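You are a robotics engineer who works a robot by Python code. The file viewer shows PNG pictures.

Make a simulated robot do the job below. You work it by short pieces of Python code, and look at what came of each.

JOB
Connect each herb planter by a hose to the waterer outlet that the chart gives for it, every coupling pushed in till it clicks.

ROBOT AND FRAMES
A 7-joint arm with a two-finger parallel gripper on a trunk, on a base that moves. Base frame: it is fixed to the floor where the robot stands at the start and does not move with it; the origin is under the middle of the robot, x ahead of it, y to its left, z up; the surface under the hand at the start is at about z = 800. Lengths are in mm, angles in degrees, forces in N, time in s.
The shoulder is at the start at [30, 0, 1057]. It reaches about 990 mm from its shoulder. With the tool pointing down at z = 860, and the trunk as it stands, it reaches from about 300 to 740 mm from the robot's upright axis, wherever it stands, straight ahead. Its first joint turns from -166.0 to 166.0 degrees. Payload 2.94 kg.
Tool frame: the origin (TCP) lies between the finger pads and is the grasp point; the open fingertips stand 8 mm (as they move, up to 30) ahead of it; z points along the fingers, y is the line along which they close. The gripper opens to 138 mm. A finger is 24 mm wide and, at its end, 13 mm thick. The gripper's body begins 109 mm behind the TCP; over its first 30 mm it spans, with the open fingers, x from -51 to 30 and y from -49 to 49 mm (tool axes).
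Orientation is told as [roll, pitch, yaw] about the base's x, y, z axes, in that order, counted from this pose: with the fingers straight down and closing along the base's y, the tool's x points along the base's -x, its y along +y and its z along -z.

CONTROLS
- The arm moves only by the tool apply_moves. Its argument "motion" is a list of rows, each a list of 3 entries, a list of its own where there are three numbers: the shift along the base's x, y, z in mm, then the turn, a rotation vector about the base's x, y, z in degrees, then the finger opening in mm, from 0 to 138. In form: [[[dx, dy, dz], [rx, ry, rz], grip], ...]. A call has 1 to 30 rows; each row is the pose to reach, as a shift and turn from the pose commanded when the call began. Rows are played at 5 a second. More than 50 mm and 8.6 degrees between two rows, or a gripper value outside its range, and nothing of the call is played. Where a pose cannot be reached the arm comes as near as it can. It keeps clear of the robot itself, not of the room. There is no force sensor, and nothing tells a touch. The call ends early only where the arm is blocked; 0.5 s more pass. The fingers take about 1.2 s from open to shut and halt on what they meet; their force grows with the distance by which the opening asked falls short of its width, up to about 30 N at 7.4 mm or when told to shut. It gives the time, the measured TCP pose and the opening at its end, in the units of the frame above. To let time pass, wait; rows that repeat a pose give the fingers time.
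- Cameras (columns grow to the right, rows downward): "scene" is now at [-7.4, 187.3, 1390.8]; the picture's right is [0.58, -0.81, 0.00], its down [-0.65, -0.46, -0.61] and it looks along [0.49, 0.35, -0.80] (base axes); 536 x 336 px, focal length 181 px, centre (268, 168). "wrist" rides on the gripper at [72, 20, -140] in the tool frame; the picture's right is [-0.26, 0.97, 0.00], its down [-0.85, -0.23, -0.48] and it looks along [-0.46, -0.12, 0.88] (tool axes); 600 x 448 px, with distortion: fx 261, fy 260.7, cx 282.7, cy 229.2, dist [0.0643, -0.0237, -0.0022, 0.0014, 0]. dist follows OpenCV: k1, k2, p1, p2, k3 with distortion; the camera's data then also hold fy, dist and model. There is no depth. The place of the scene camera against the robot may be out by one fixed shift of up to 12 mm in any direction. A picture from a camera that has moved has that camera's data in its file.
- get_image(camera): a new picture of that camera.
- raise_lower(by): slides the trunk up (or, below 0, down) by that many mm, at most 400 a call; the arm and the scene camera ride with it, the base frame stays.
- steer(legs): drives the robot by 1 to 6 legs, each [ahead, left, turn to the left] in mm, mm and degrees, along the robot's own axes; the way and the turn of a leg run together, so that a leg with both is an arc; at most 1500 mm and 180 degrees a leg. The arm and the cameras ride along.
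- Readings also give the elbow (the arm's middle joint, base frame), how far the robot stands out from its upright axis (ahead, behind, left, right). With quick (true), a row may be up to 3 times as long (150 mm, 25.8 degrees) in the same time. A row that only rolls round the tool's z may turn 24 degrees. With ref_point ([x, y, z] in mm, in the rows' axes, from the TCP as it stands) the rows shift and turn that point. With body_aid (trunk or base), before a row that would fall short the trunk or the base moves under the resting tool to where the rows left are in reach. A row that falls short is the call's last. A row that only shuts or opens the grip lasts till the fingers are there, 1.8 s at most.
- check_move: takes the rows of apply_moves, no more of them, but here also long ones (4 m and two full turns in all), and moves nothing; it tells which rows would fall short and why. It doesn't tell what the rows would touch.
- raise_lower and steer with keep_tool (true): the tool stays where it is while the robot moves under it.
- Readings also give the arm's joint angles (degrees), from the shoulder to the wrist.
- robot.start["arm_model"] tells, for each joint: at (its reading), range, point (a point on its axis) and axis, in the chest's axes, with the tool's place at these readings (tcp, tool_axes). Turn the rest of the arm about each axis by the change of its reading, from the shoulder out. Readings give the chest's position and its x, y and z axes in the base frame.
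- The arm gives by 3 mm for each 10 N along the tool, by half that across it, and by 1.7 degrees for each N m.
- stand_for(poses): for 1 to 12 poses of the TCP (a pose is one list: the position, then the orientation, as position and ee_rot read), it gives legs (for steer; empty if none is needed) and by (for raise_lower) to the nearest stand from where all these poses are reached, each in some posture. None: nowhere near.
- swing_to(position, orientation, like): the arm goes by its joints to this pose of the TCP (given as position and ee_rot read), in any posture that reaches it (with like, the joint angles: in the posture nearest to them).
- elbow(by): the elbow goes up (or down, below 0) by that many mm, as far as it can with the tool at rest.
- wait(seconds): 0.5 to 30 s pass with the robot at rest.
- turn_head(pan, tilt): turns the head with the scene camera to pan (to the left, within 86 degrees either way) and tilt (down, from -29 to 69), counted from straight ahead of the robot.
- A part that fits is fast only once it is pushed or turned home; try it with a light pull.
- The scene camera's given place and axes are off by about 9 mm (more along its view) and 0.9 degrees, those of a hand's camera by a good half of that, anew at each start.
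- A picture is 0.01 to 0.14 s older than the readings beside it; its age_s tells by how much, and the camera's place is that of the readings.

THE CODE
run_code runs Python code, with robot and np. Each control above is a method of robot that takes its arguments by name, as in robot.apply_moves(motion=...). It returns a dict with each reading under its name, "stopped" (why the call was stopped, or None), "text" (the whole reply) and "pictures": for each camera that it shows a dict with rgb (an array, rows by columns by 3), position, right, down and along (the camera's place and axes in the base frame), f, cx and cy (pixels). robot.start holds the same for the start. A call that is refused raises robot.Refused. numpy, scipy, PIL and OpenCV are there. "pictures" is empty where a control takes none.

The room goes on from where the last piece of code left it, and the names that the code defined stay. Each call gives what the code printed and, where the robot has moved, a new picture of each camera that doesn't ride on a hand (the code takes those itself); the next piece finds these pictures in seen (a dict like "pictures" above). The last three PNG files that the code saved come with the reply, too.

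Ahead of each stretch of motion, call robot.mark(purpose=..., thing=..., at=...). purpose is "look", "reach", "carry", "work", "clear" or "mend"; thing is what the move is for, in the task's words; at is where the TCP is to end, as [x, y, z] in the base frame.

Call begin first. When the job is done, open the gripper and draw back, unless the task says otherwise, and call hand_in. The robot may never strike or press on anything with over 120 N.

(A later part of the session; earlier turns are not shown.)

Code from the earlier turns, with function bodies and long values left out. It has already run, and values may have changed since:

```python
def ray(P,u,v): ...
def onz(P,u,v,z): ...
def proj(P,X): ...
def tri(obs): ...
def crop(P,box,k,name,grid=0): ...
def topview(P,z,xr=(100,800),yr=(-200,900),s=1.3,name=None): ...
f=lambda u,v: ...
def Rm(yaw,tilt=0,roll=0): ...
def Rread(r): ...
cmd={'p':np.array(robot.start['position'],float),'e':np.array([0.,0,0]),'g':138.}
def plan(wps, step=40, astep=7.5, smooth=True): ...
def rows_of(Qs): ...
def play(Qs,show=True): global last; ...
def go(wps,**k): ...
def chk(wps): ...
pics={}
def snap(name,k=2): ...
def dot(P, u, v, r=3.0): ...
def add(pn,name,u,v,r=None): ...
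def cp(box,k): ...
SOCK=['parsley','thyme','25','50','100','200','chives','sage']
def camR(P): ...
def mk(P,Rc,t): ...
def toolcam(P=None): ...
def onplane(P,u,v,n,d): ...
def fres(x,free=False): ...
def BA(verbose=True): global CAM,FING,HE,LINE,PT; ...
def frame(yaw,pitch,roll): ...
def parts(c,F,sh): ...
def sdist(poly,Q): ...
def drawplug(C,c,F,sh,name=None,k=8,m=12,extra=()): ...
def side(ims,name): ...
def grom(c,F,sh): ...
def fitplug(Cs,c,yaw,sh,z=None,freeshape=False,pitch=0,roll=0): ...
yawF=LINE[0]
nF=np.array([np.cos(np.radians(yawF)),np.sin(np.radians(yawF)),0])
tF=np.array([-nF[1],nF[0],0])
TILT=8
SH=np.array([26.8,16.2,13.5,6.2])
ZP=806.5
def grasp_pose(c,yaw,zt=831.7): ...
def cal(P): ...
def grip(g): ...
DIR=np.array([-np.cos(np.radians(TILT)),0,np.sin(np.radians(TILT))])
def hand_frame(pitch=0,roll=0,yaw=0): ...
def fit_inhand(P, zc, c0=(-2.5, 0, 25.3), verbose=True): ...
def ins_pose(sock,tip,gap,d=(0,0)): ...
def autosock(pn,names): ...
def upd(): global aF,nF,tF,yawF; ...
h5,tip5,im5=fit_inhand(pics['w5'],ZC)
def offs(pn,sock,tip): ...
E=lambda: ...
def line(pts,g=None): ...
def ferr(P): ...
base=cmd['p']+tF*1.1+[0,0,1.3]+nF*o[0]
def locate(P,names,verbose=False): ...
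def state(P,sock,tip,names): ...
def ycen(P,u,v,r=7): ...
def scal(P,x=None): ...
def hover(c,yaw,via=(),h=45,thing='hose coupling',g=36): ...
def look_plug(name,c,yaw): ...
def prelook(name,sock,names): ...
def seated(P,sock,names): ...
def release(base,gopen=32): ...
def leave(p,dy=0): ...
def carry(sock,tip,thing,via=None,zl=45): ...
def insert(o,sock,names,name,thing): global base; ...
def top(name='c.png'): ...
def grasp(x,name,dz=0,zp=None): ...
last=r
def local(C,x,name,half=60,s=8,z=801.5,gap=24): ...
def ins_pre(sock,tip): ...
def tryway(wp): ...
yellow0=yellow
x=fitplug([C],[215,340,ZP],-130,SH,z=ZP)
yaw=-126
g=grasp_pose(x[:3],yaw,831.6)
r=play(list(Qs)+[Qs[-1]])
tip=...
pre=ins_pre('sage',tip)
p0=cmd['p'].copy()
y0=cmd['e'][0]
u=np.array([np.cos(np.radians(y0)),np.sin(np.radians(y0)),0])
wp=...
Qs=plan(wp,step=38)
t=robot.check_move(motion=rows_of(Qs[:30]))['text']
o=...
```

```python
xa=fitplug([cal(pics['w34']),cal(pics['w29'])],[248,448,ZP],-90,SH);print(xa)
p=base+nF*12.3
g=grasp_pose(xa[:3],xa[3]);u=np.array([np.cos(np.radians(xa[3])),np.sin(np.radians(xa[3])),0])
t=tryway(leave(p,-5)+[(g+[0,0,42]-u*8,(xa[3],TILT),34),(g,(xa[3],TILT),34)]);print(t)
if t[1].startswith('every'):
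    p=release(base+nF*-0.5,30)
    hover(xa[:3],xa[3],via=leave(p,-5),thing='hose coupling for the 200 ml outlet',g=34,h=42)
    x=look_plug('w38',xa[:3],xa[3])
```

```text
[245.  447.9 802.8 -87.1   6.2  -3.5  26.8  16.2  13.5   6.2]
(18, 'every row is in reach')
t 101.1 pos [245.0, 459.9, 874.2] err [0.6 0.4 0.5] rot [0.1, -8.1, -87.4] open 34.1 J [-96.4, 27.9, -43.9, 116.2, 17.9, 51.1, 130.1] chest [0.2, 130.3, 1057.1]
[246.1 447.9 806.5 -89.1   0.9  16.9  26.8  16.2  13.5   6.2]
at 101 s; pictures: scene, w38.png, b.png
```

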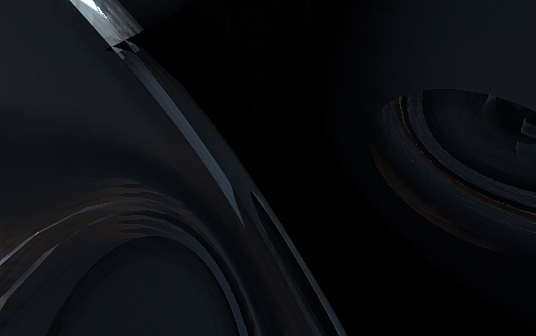

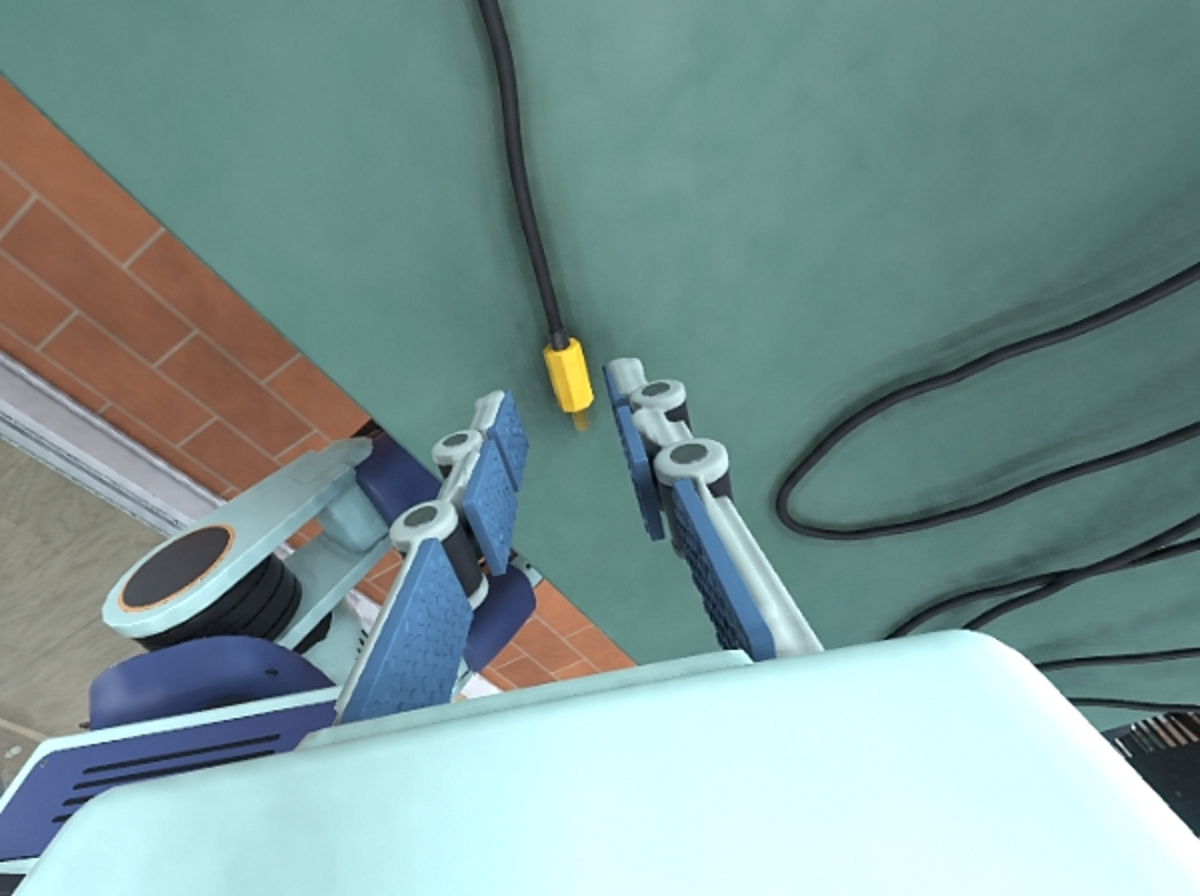

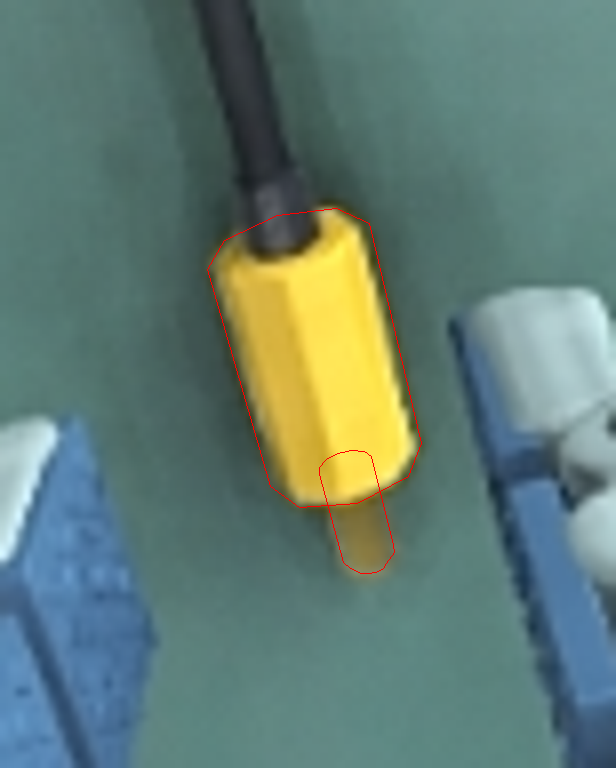

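```python
print(last['elbow'],seen['scene']['position'])
g=grasp_pose(x[:3],x[3]);print(tryway([(g+[0,0,20],(x[3],TILT),34),(g,(x[3],TILT),34),(g+[0,0,22],(x[3],TILT),34),(g+[60,-15,80],(x[3]+18,TILT),34)]))
```

```text
[32.3, 321.1, 1364.0] [   5.9  315.1 1403.7]
(5, 'every row is in reach')
at 101 s; pictures: scene
```

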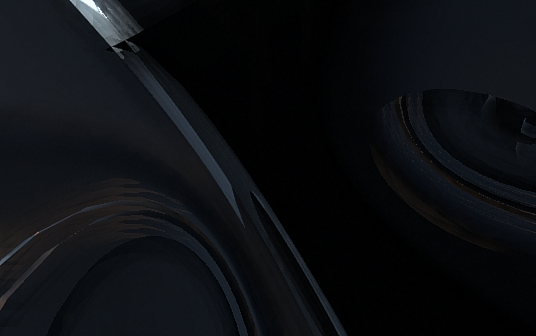

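```python
h,tip,zc,imh=grasp(x,'w39');print(tip,last['elbow'])
```

```text
bias [-0.  -0.   0.1]
t 102.9 pos [246.7, 453.7, 832.5] err [ 0.7 -0.8  0.9] rot [-0.2, -8.0, -89.2] open 15.8 J [-92.7, 32.3, -40.5, 118.2, 22.5, 45.4, 127.6] chest [0.1, 130.5, 1057.1]
inhand [-1.5  0.3 26.   2.6 -6.4 -1.4] tip [-28.3  -0.4  28.5]
[-28.2   0.3  29.8] [42.7, 346.5, 1348.1]
at 103 s; pictures: scene, b.png, a.png
```

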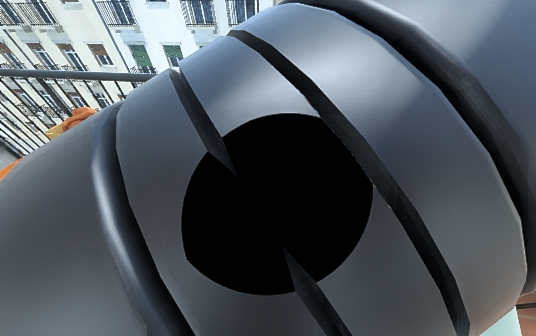

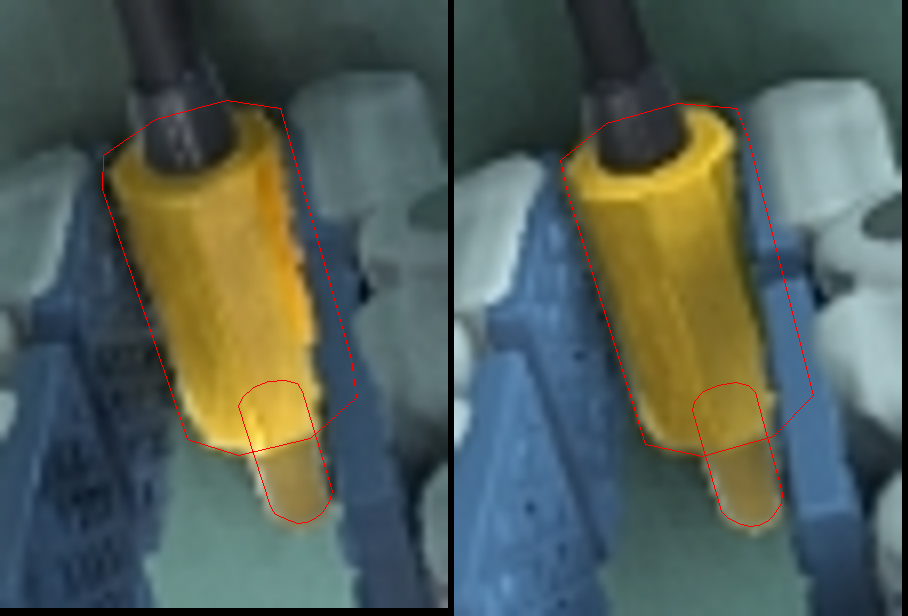

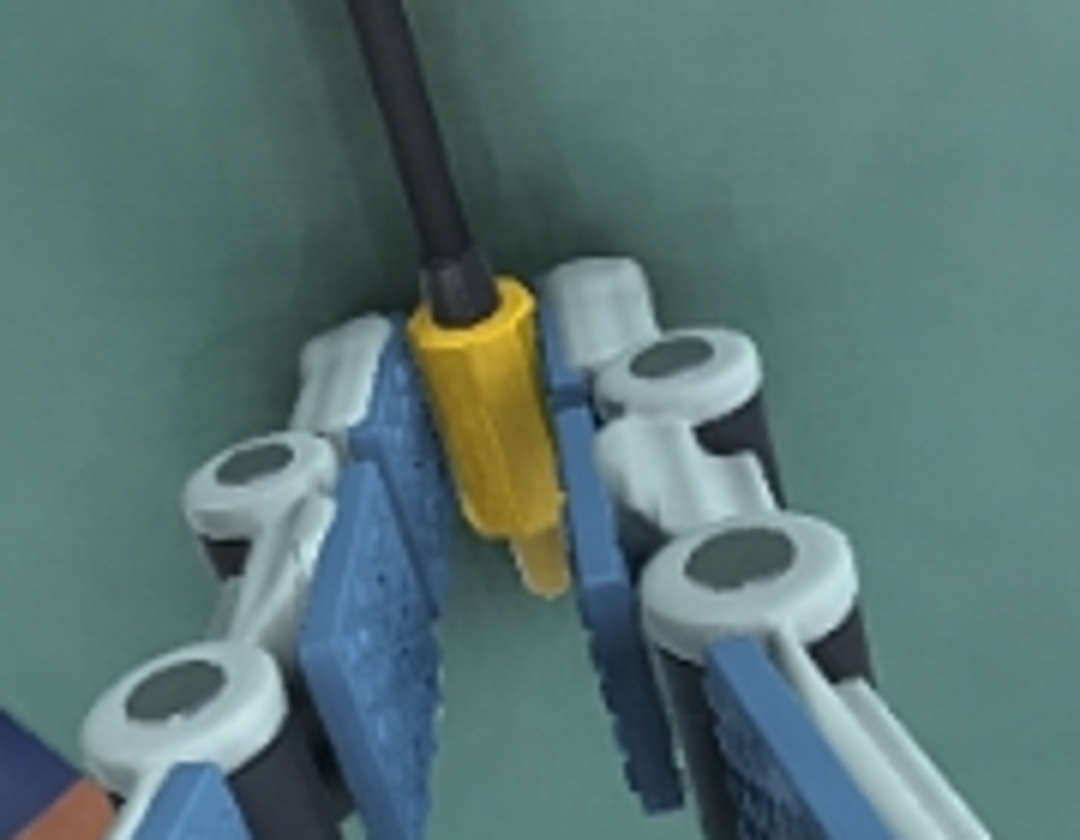

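```python
tip[1]=-0.2
pre=ins_pre('200',tip);p0=cmd['p'].copy();y0=cmd['e'][0]
wp=[(p0+[4,0,22],(y0,TILT),0),(p0+[65,-35,95],(y0+20,TILT),0),((400,315,1015),(-38,TILT),0),((480,245,1010),(-10,TILT),0),((560,240,935),(12,TILT),0),(pre-nF*28+[0,0,14],(yawF-1,TILT),0),(pre-nF*8,(yawF,TILT),0),(pre,(yawF,TILT),0)]
Qs=plan(wp,step=38);print(len(Qs));t=robot.check_move(motion=rows_of(Qs[:30]))['text'];print(t)
if t.startswith('every'):
    robot.mark(purpose='carry',thing='hose coupling to the 200 ml outlet',at=pre.tolist())
    play(Qs)
    OLDLOC=locate
    P=snap('w40');C=cal(P);h2,t2,im=fit_inhand(P,zc)
    d=PT['200']-(C['tcpf']+C['Rf']@tip);print(d@nF,d@tF,d[2],C['tcpf']-cmd['p'])
    side([imh,drawplug(C,C['tcpf']+C['Rf']@h[:3],C['Rf']@hand_frame(*h[3:]),SH,k=8,m=18,extra=[PT['200']])],'b.png')
```

```text
18
every row is in reach
t 107.7 pos [634.6, 273.2, 868.7] err [ 1.4 -0.6  0.3] rot [0.0, -8.0, 21.2] open 15.8 J [-17.5, 43.2, -7.4, 79.8, 8.2, 49.5, -13.7] chest [-0.8, 130.2, 1057.5]
inhand [-2.2 -0.2 26.1  2.1 -3.9 -1.2] tip [-29.   -0.8  28.9]
8.568232728032344 -0.8400232129302576 -0.6403309589971968 [-0.6 -0.2  0.2]
at 108 s; pictures: scene, w40.png, b.png
```

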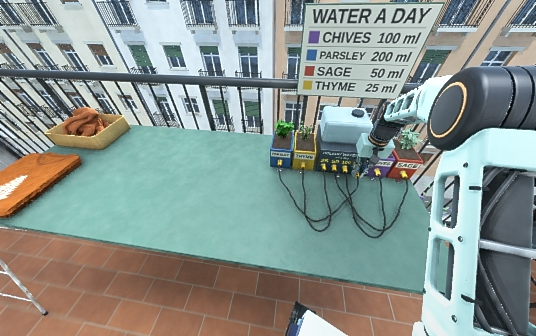

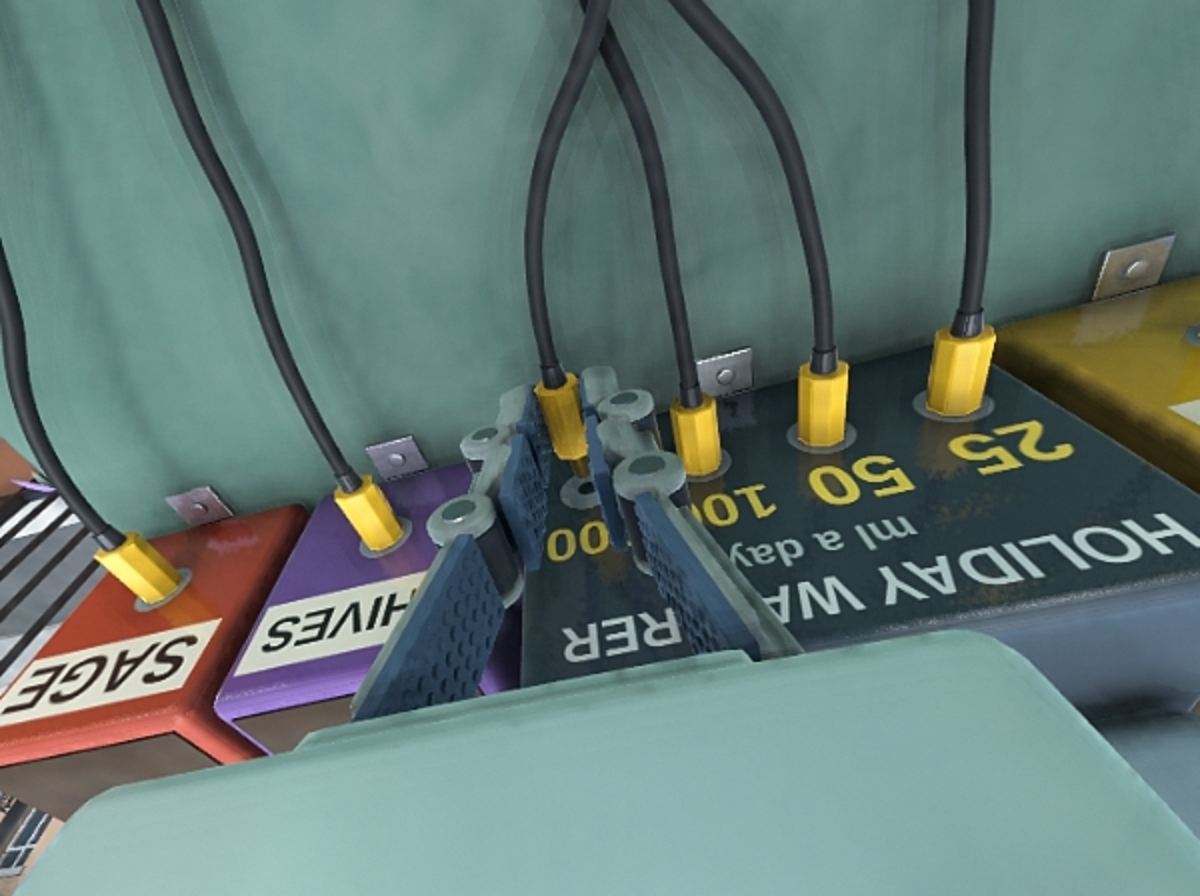

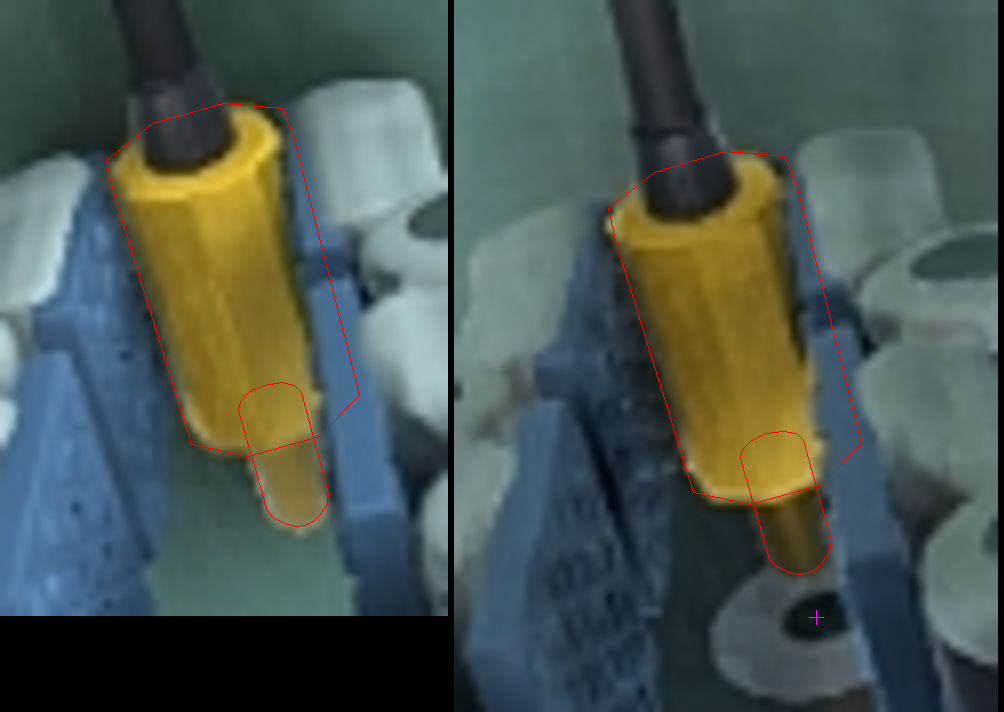

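```python
print(insert(np.array([8.5,-0.8,-0.7]),'200',[],'w41','hose coupling into the 200 ml outlet'))
```

```text
t 110.0 pos [655.6, 281.4, 868.2] err [-2.2 -1.4 -0.2] rot [0.0, -7.3, 21.1] open 15.8 J [-17.4, 47.1, -7.3, 72.3, 8.0, 53.8, -12.8] chest [-0.5, 130.1, 1058.2]
[] px res []
socket-tip(in,left,up) [-14.5  -0.2  -0.3] tcp-cmd [-3.4 -0.   0.4] rot [-0.2  0.7  0. ]
t 110.5 pos [655.2, 281.2, 867.8] err [ 4.9  1.3 -0.6] rot [0.0, -8.5, 21.1] open 15.8 J [-17.4, 46.0, -7.2, 74.4, 8.1, 51.7, -13.1] chest [-0.1, 131.0, 1057.9]
[] px res []
socket-tip(in,left,up) [-15.1   0.2  -0.7] tcp-cmd [ 4.7 -0.4  0.1] rot [ 0.2 -0.4  0. ]
True
at 111 s; pictures: scene, a.png
```

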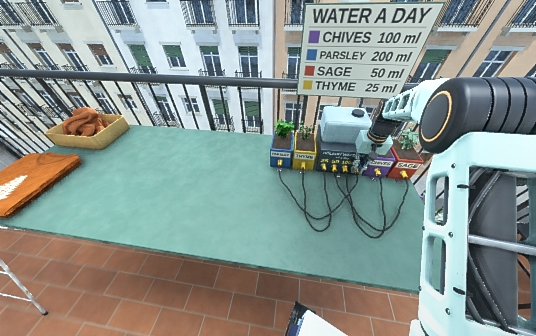

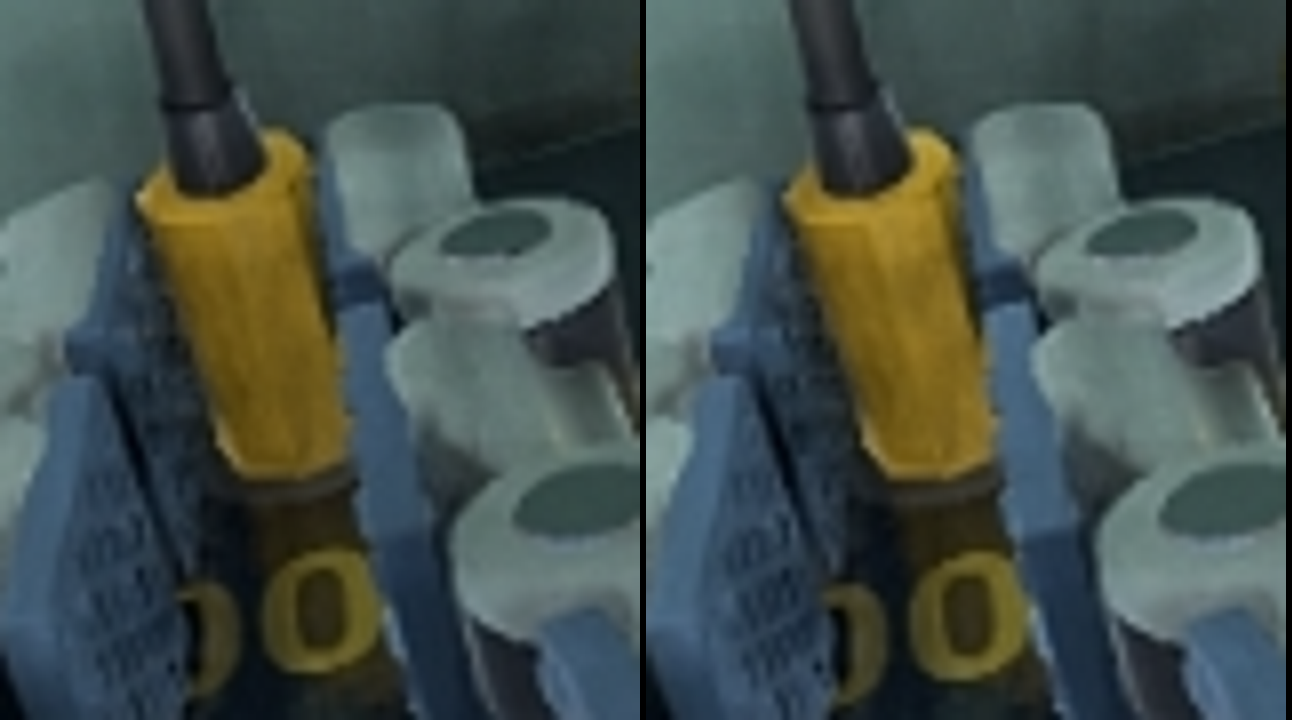

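```python
p=release(base+nF*0.3,28)
end=np.array([500,310,1010.])
robot.mark(purpose='clear',thing='hoses',at=end.tolist())
go([(p-nF*4+[0,0,30],(yawF,TILT),28),(p-nF*35+[0,0,70],(yawF,TILT),45),(end,(yawF,TILT),138)])
P=snap('w42');S=robot.get_image(camera='scene')['pictures']['scene'];crop(S,(255,100,435,250),7,'a.png')
C=cal(P);ims=[]
for s in SOCK:
    ims.append(drawplug(C,PT[s]-nF*12.8,frame(yawF,0,0),[25.6,15,0.01,6],k=8,m=8))
side(ims,'b.png')
```

```text
t 112.9 pos [500.8, 311.6, 1011.1] err [0.8 1.6 1.1] rot [-0.5, -8.1, 21.3] open 137.8 J [-27.3, 16.1, -7.5, 98.5, 2.2, 57.4, -2.0] chest [0.2, 130.9, 1057.8]
at 113 s; pictures: scene, w42.png, a.png
```

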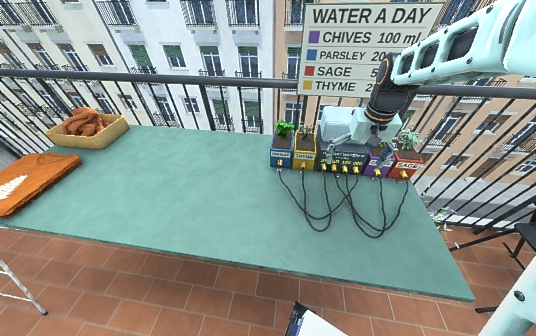

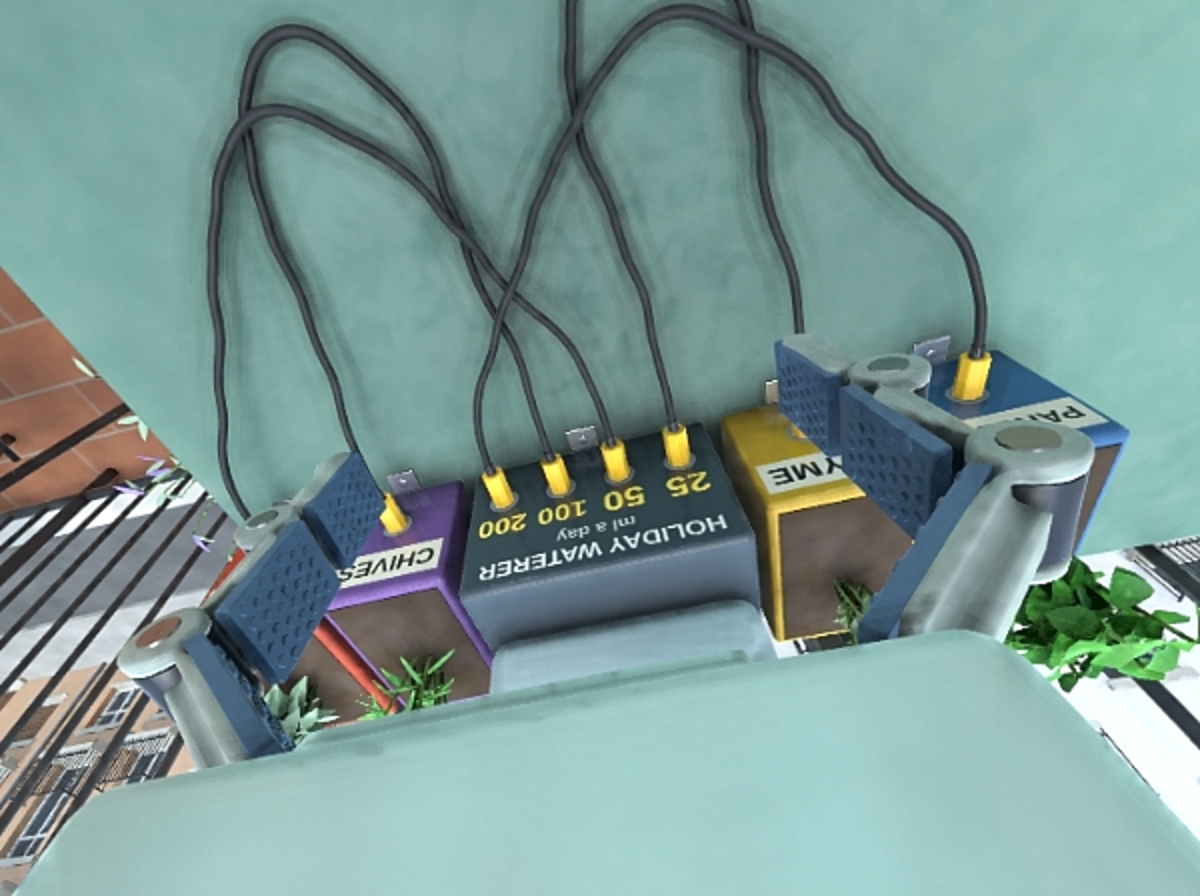

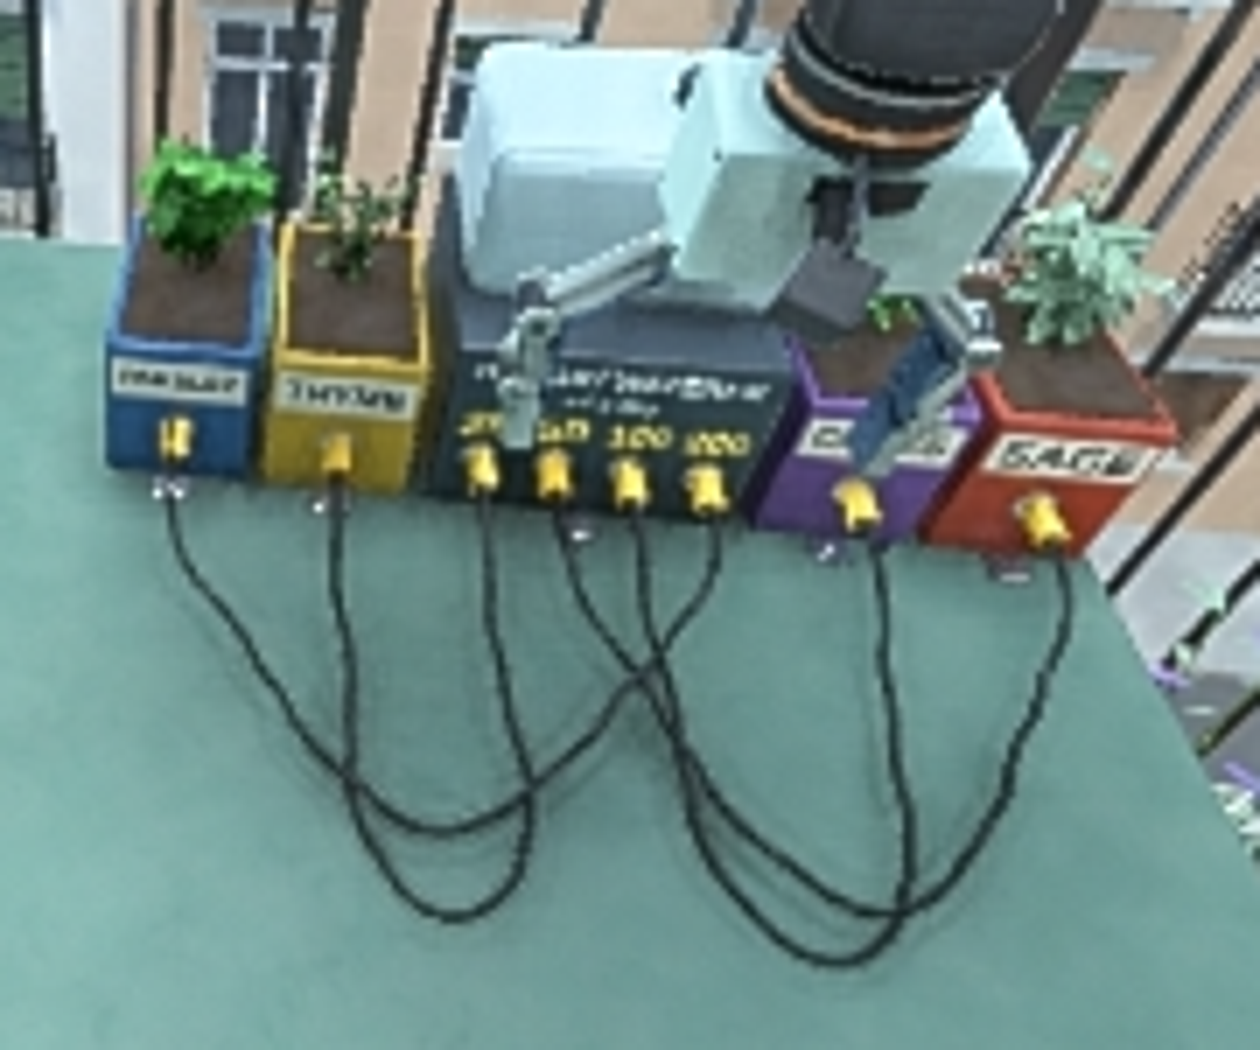

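```python
crop(pics['w42'],(180,190,370,280),7,'d.png');crop(pics['w42'],(440,155,530,225),9,'e.png');crop(pics['w41b'],(20,140,560,320),3,'f.png');
```

```text
at 113 s; pictures: d.png, e.png, f.png
```

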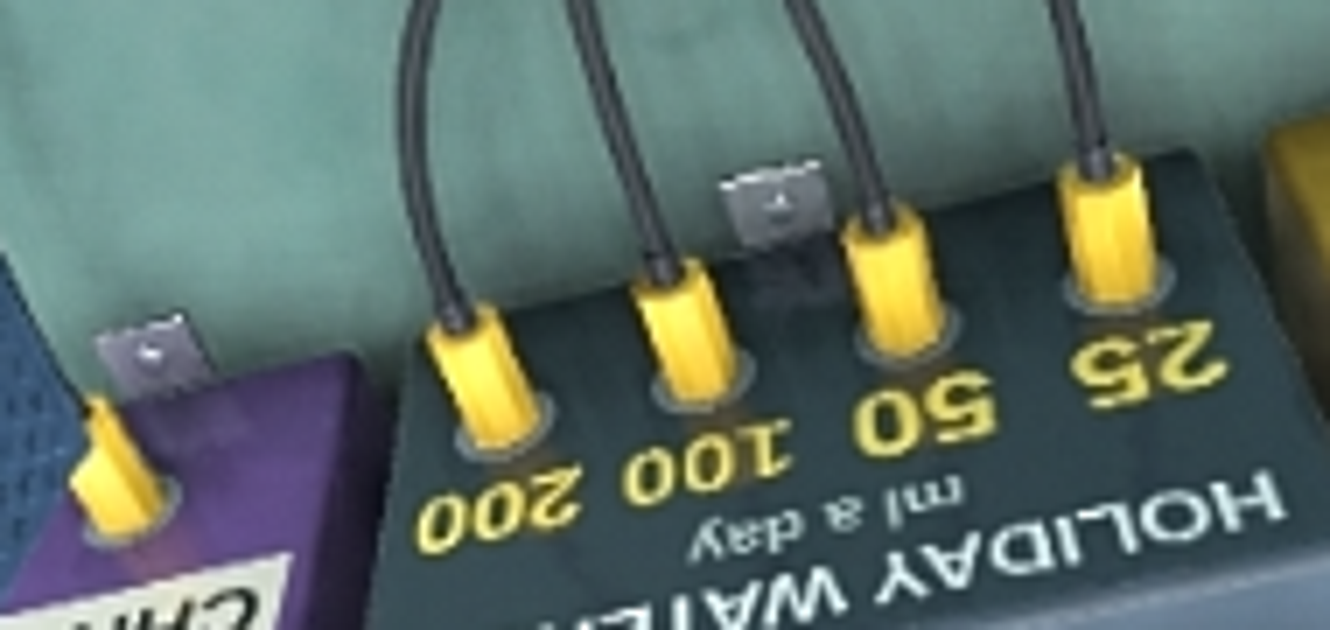

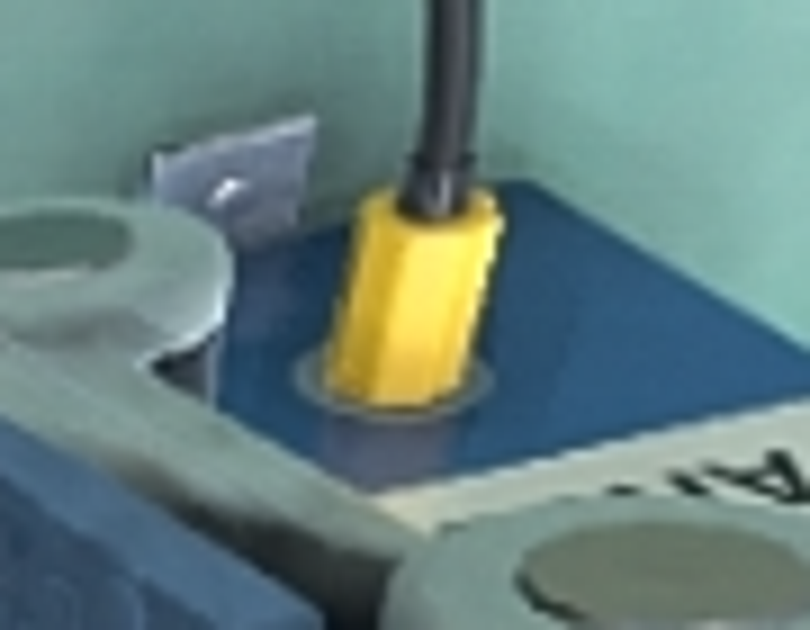

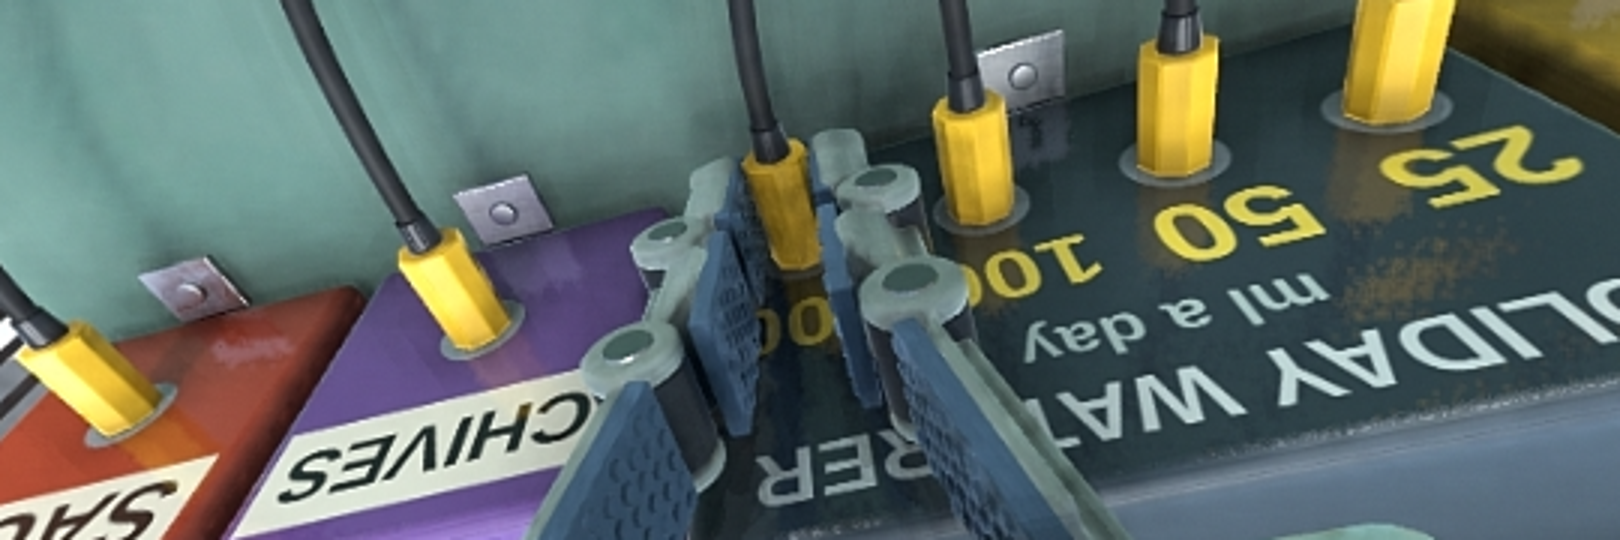

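Request:
hand_in()

```text
Handed in.
```

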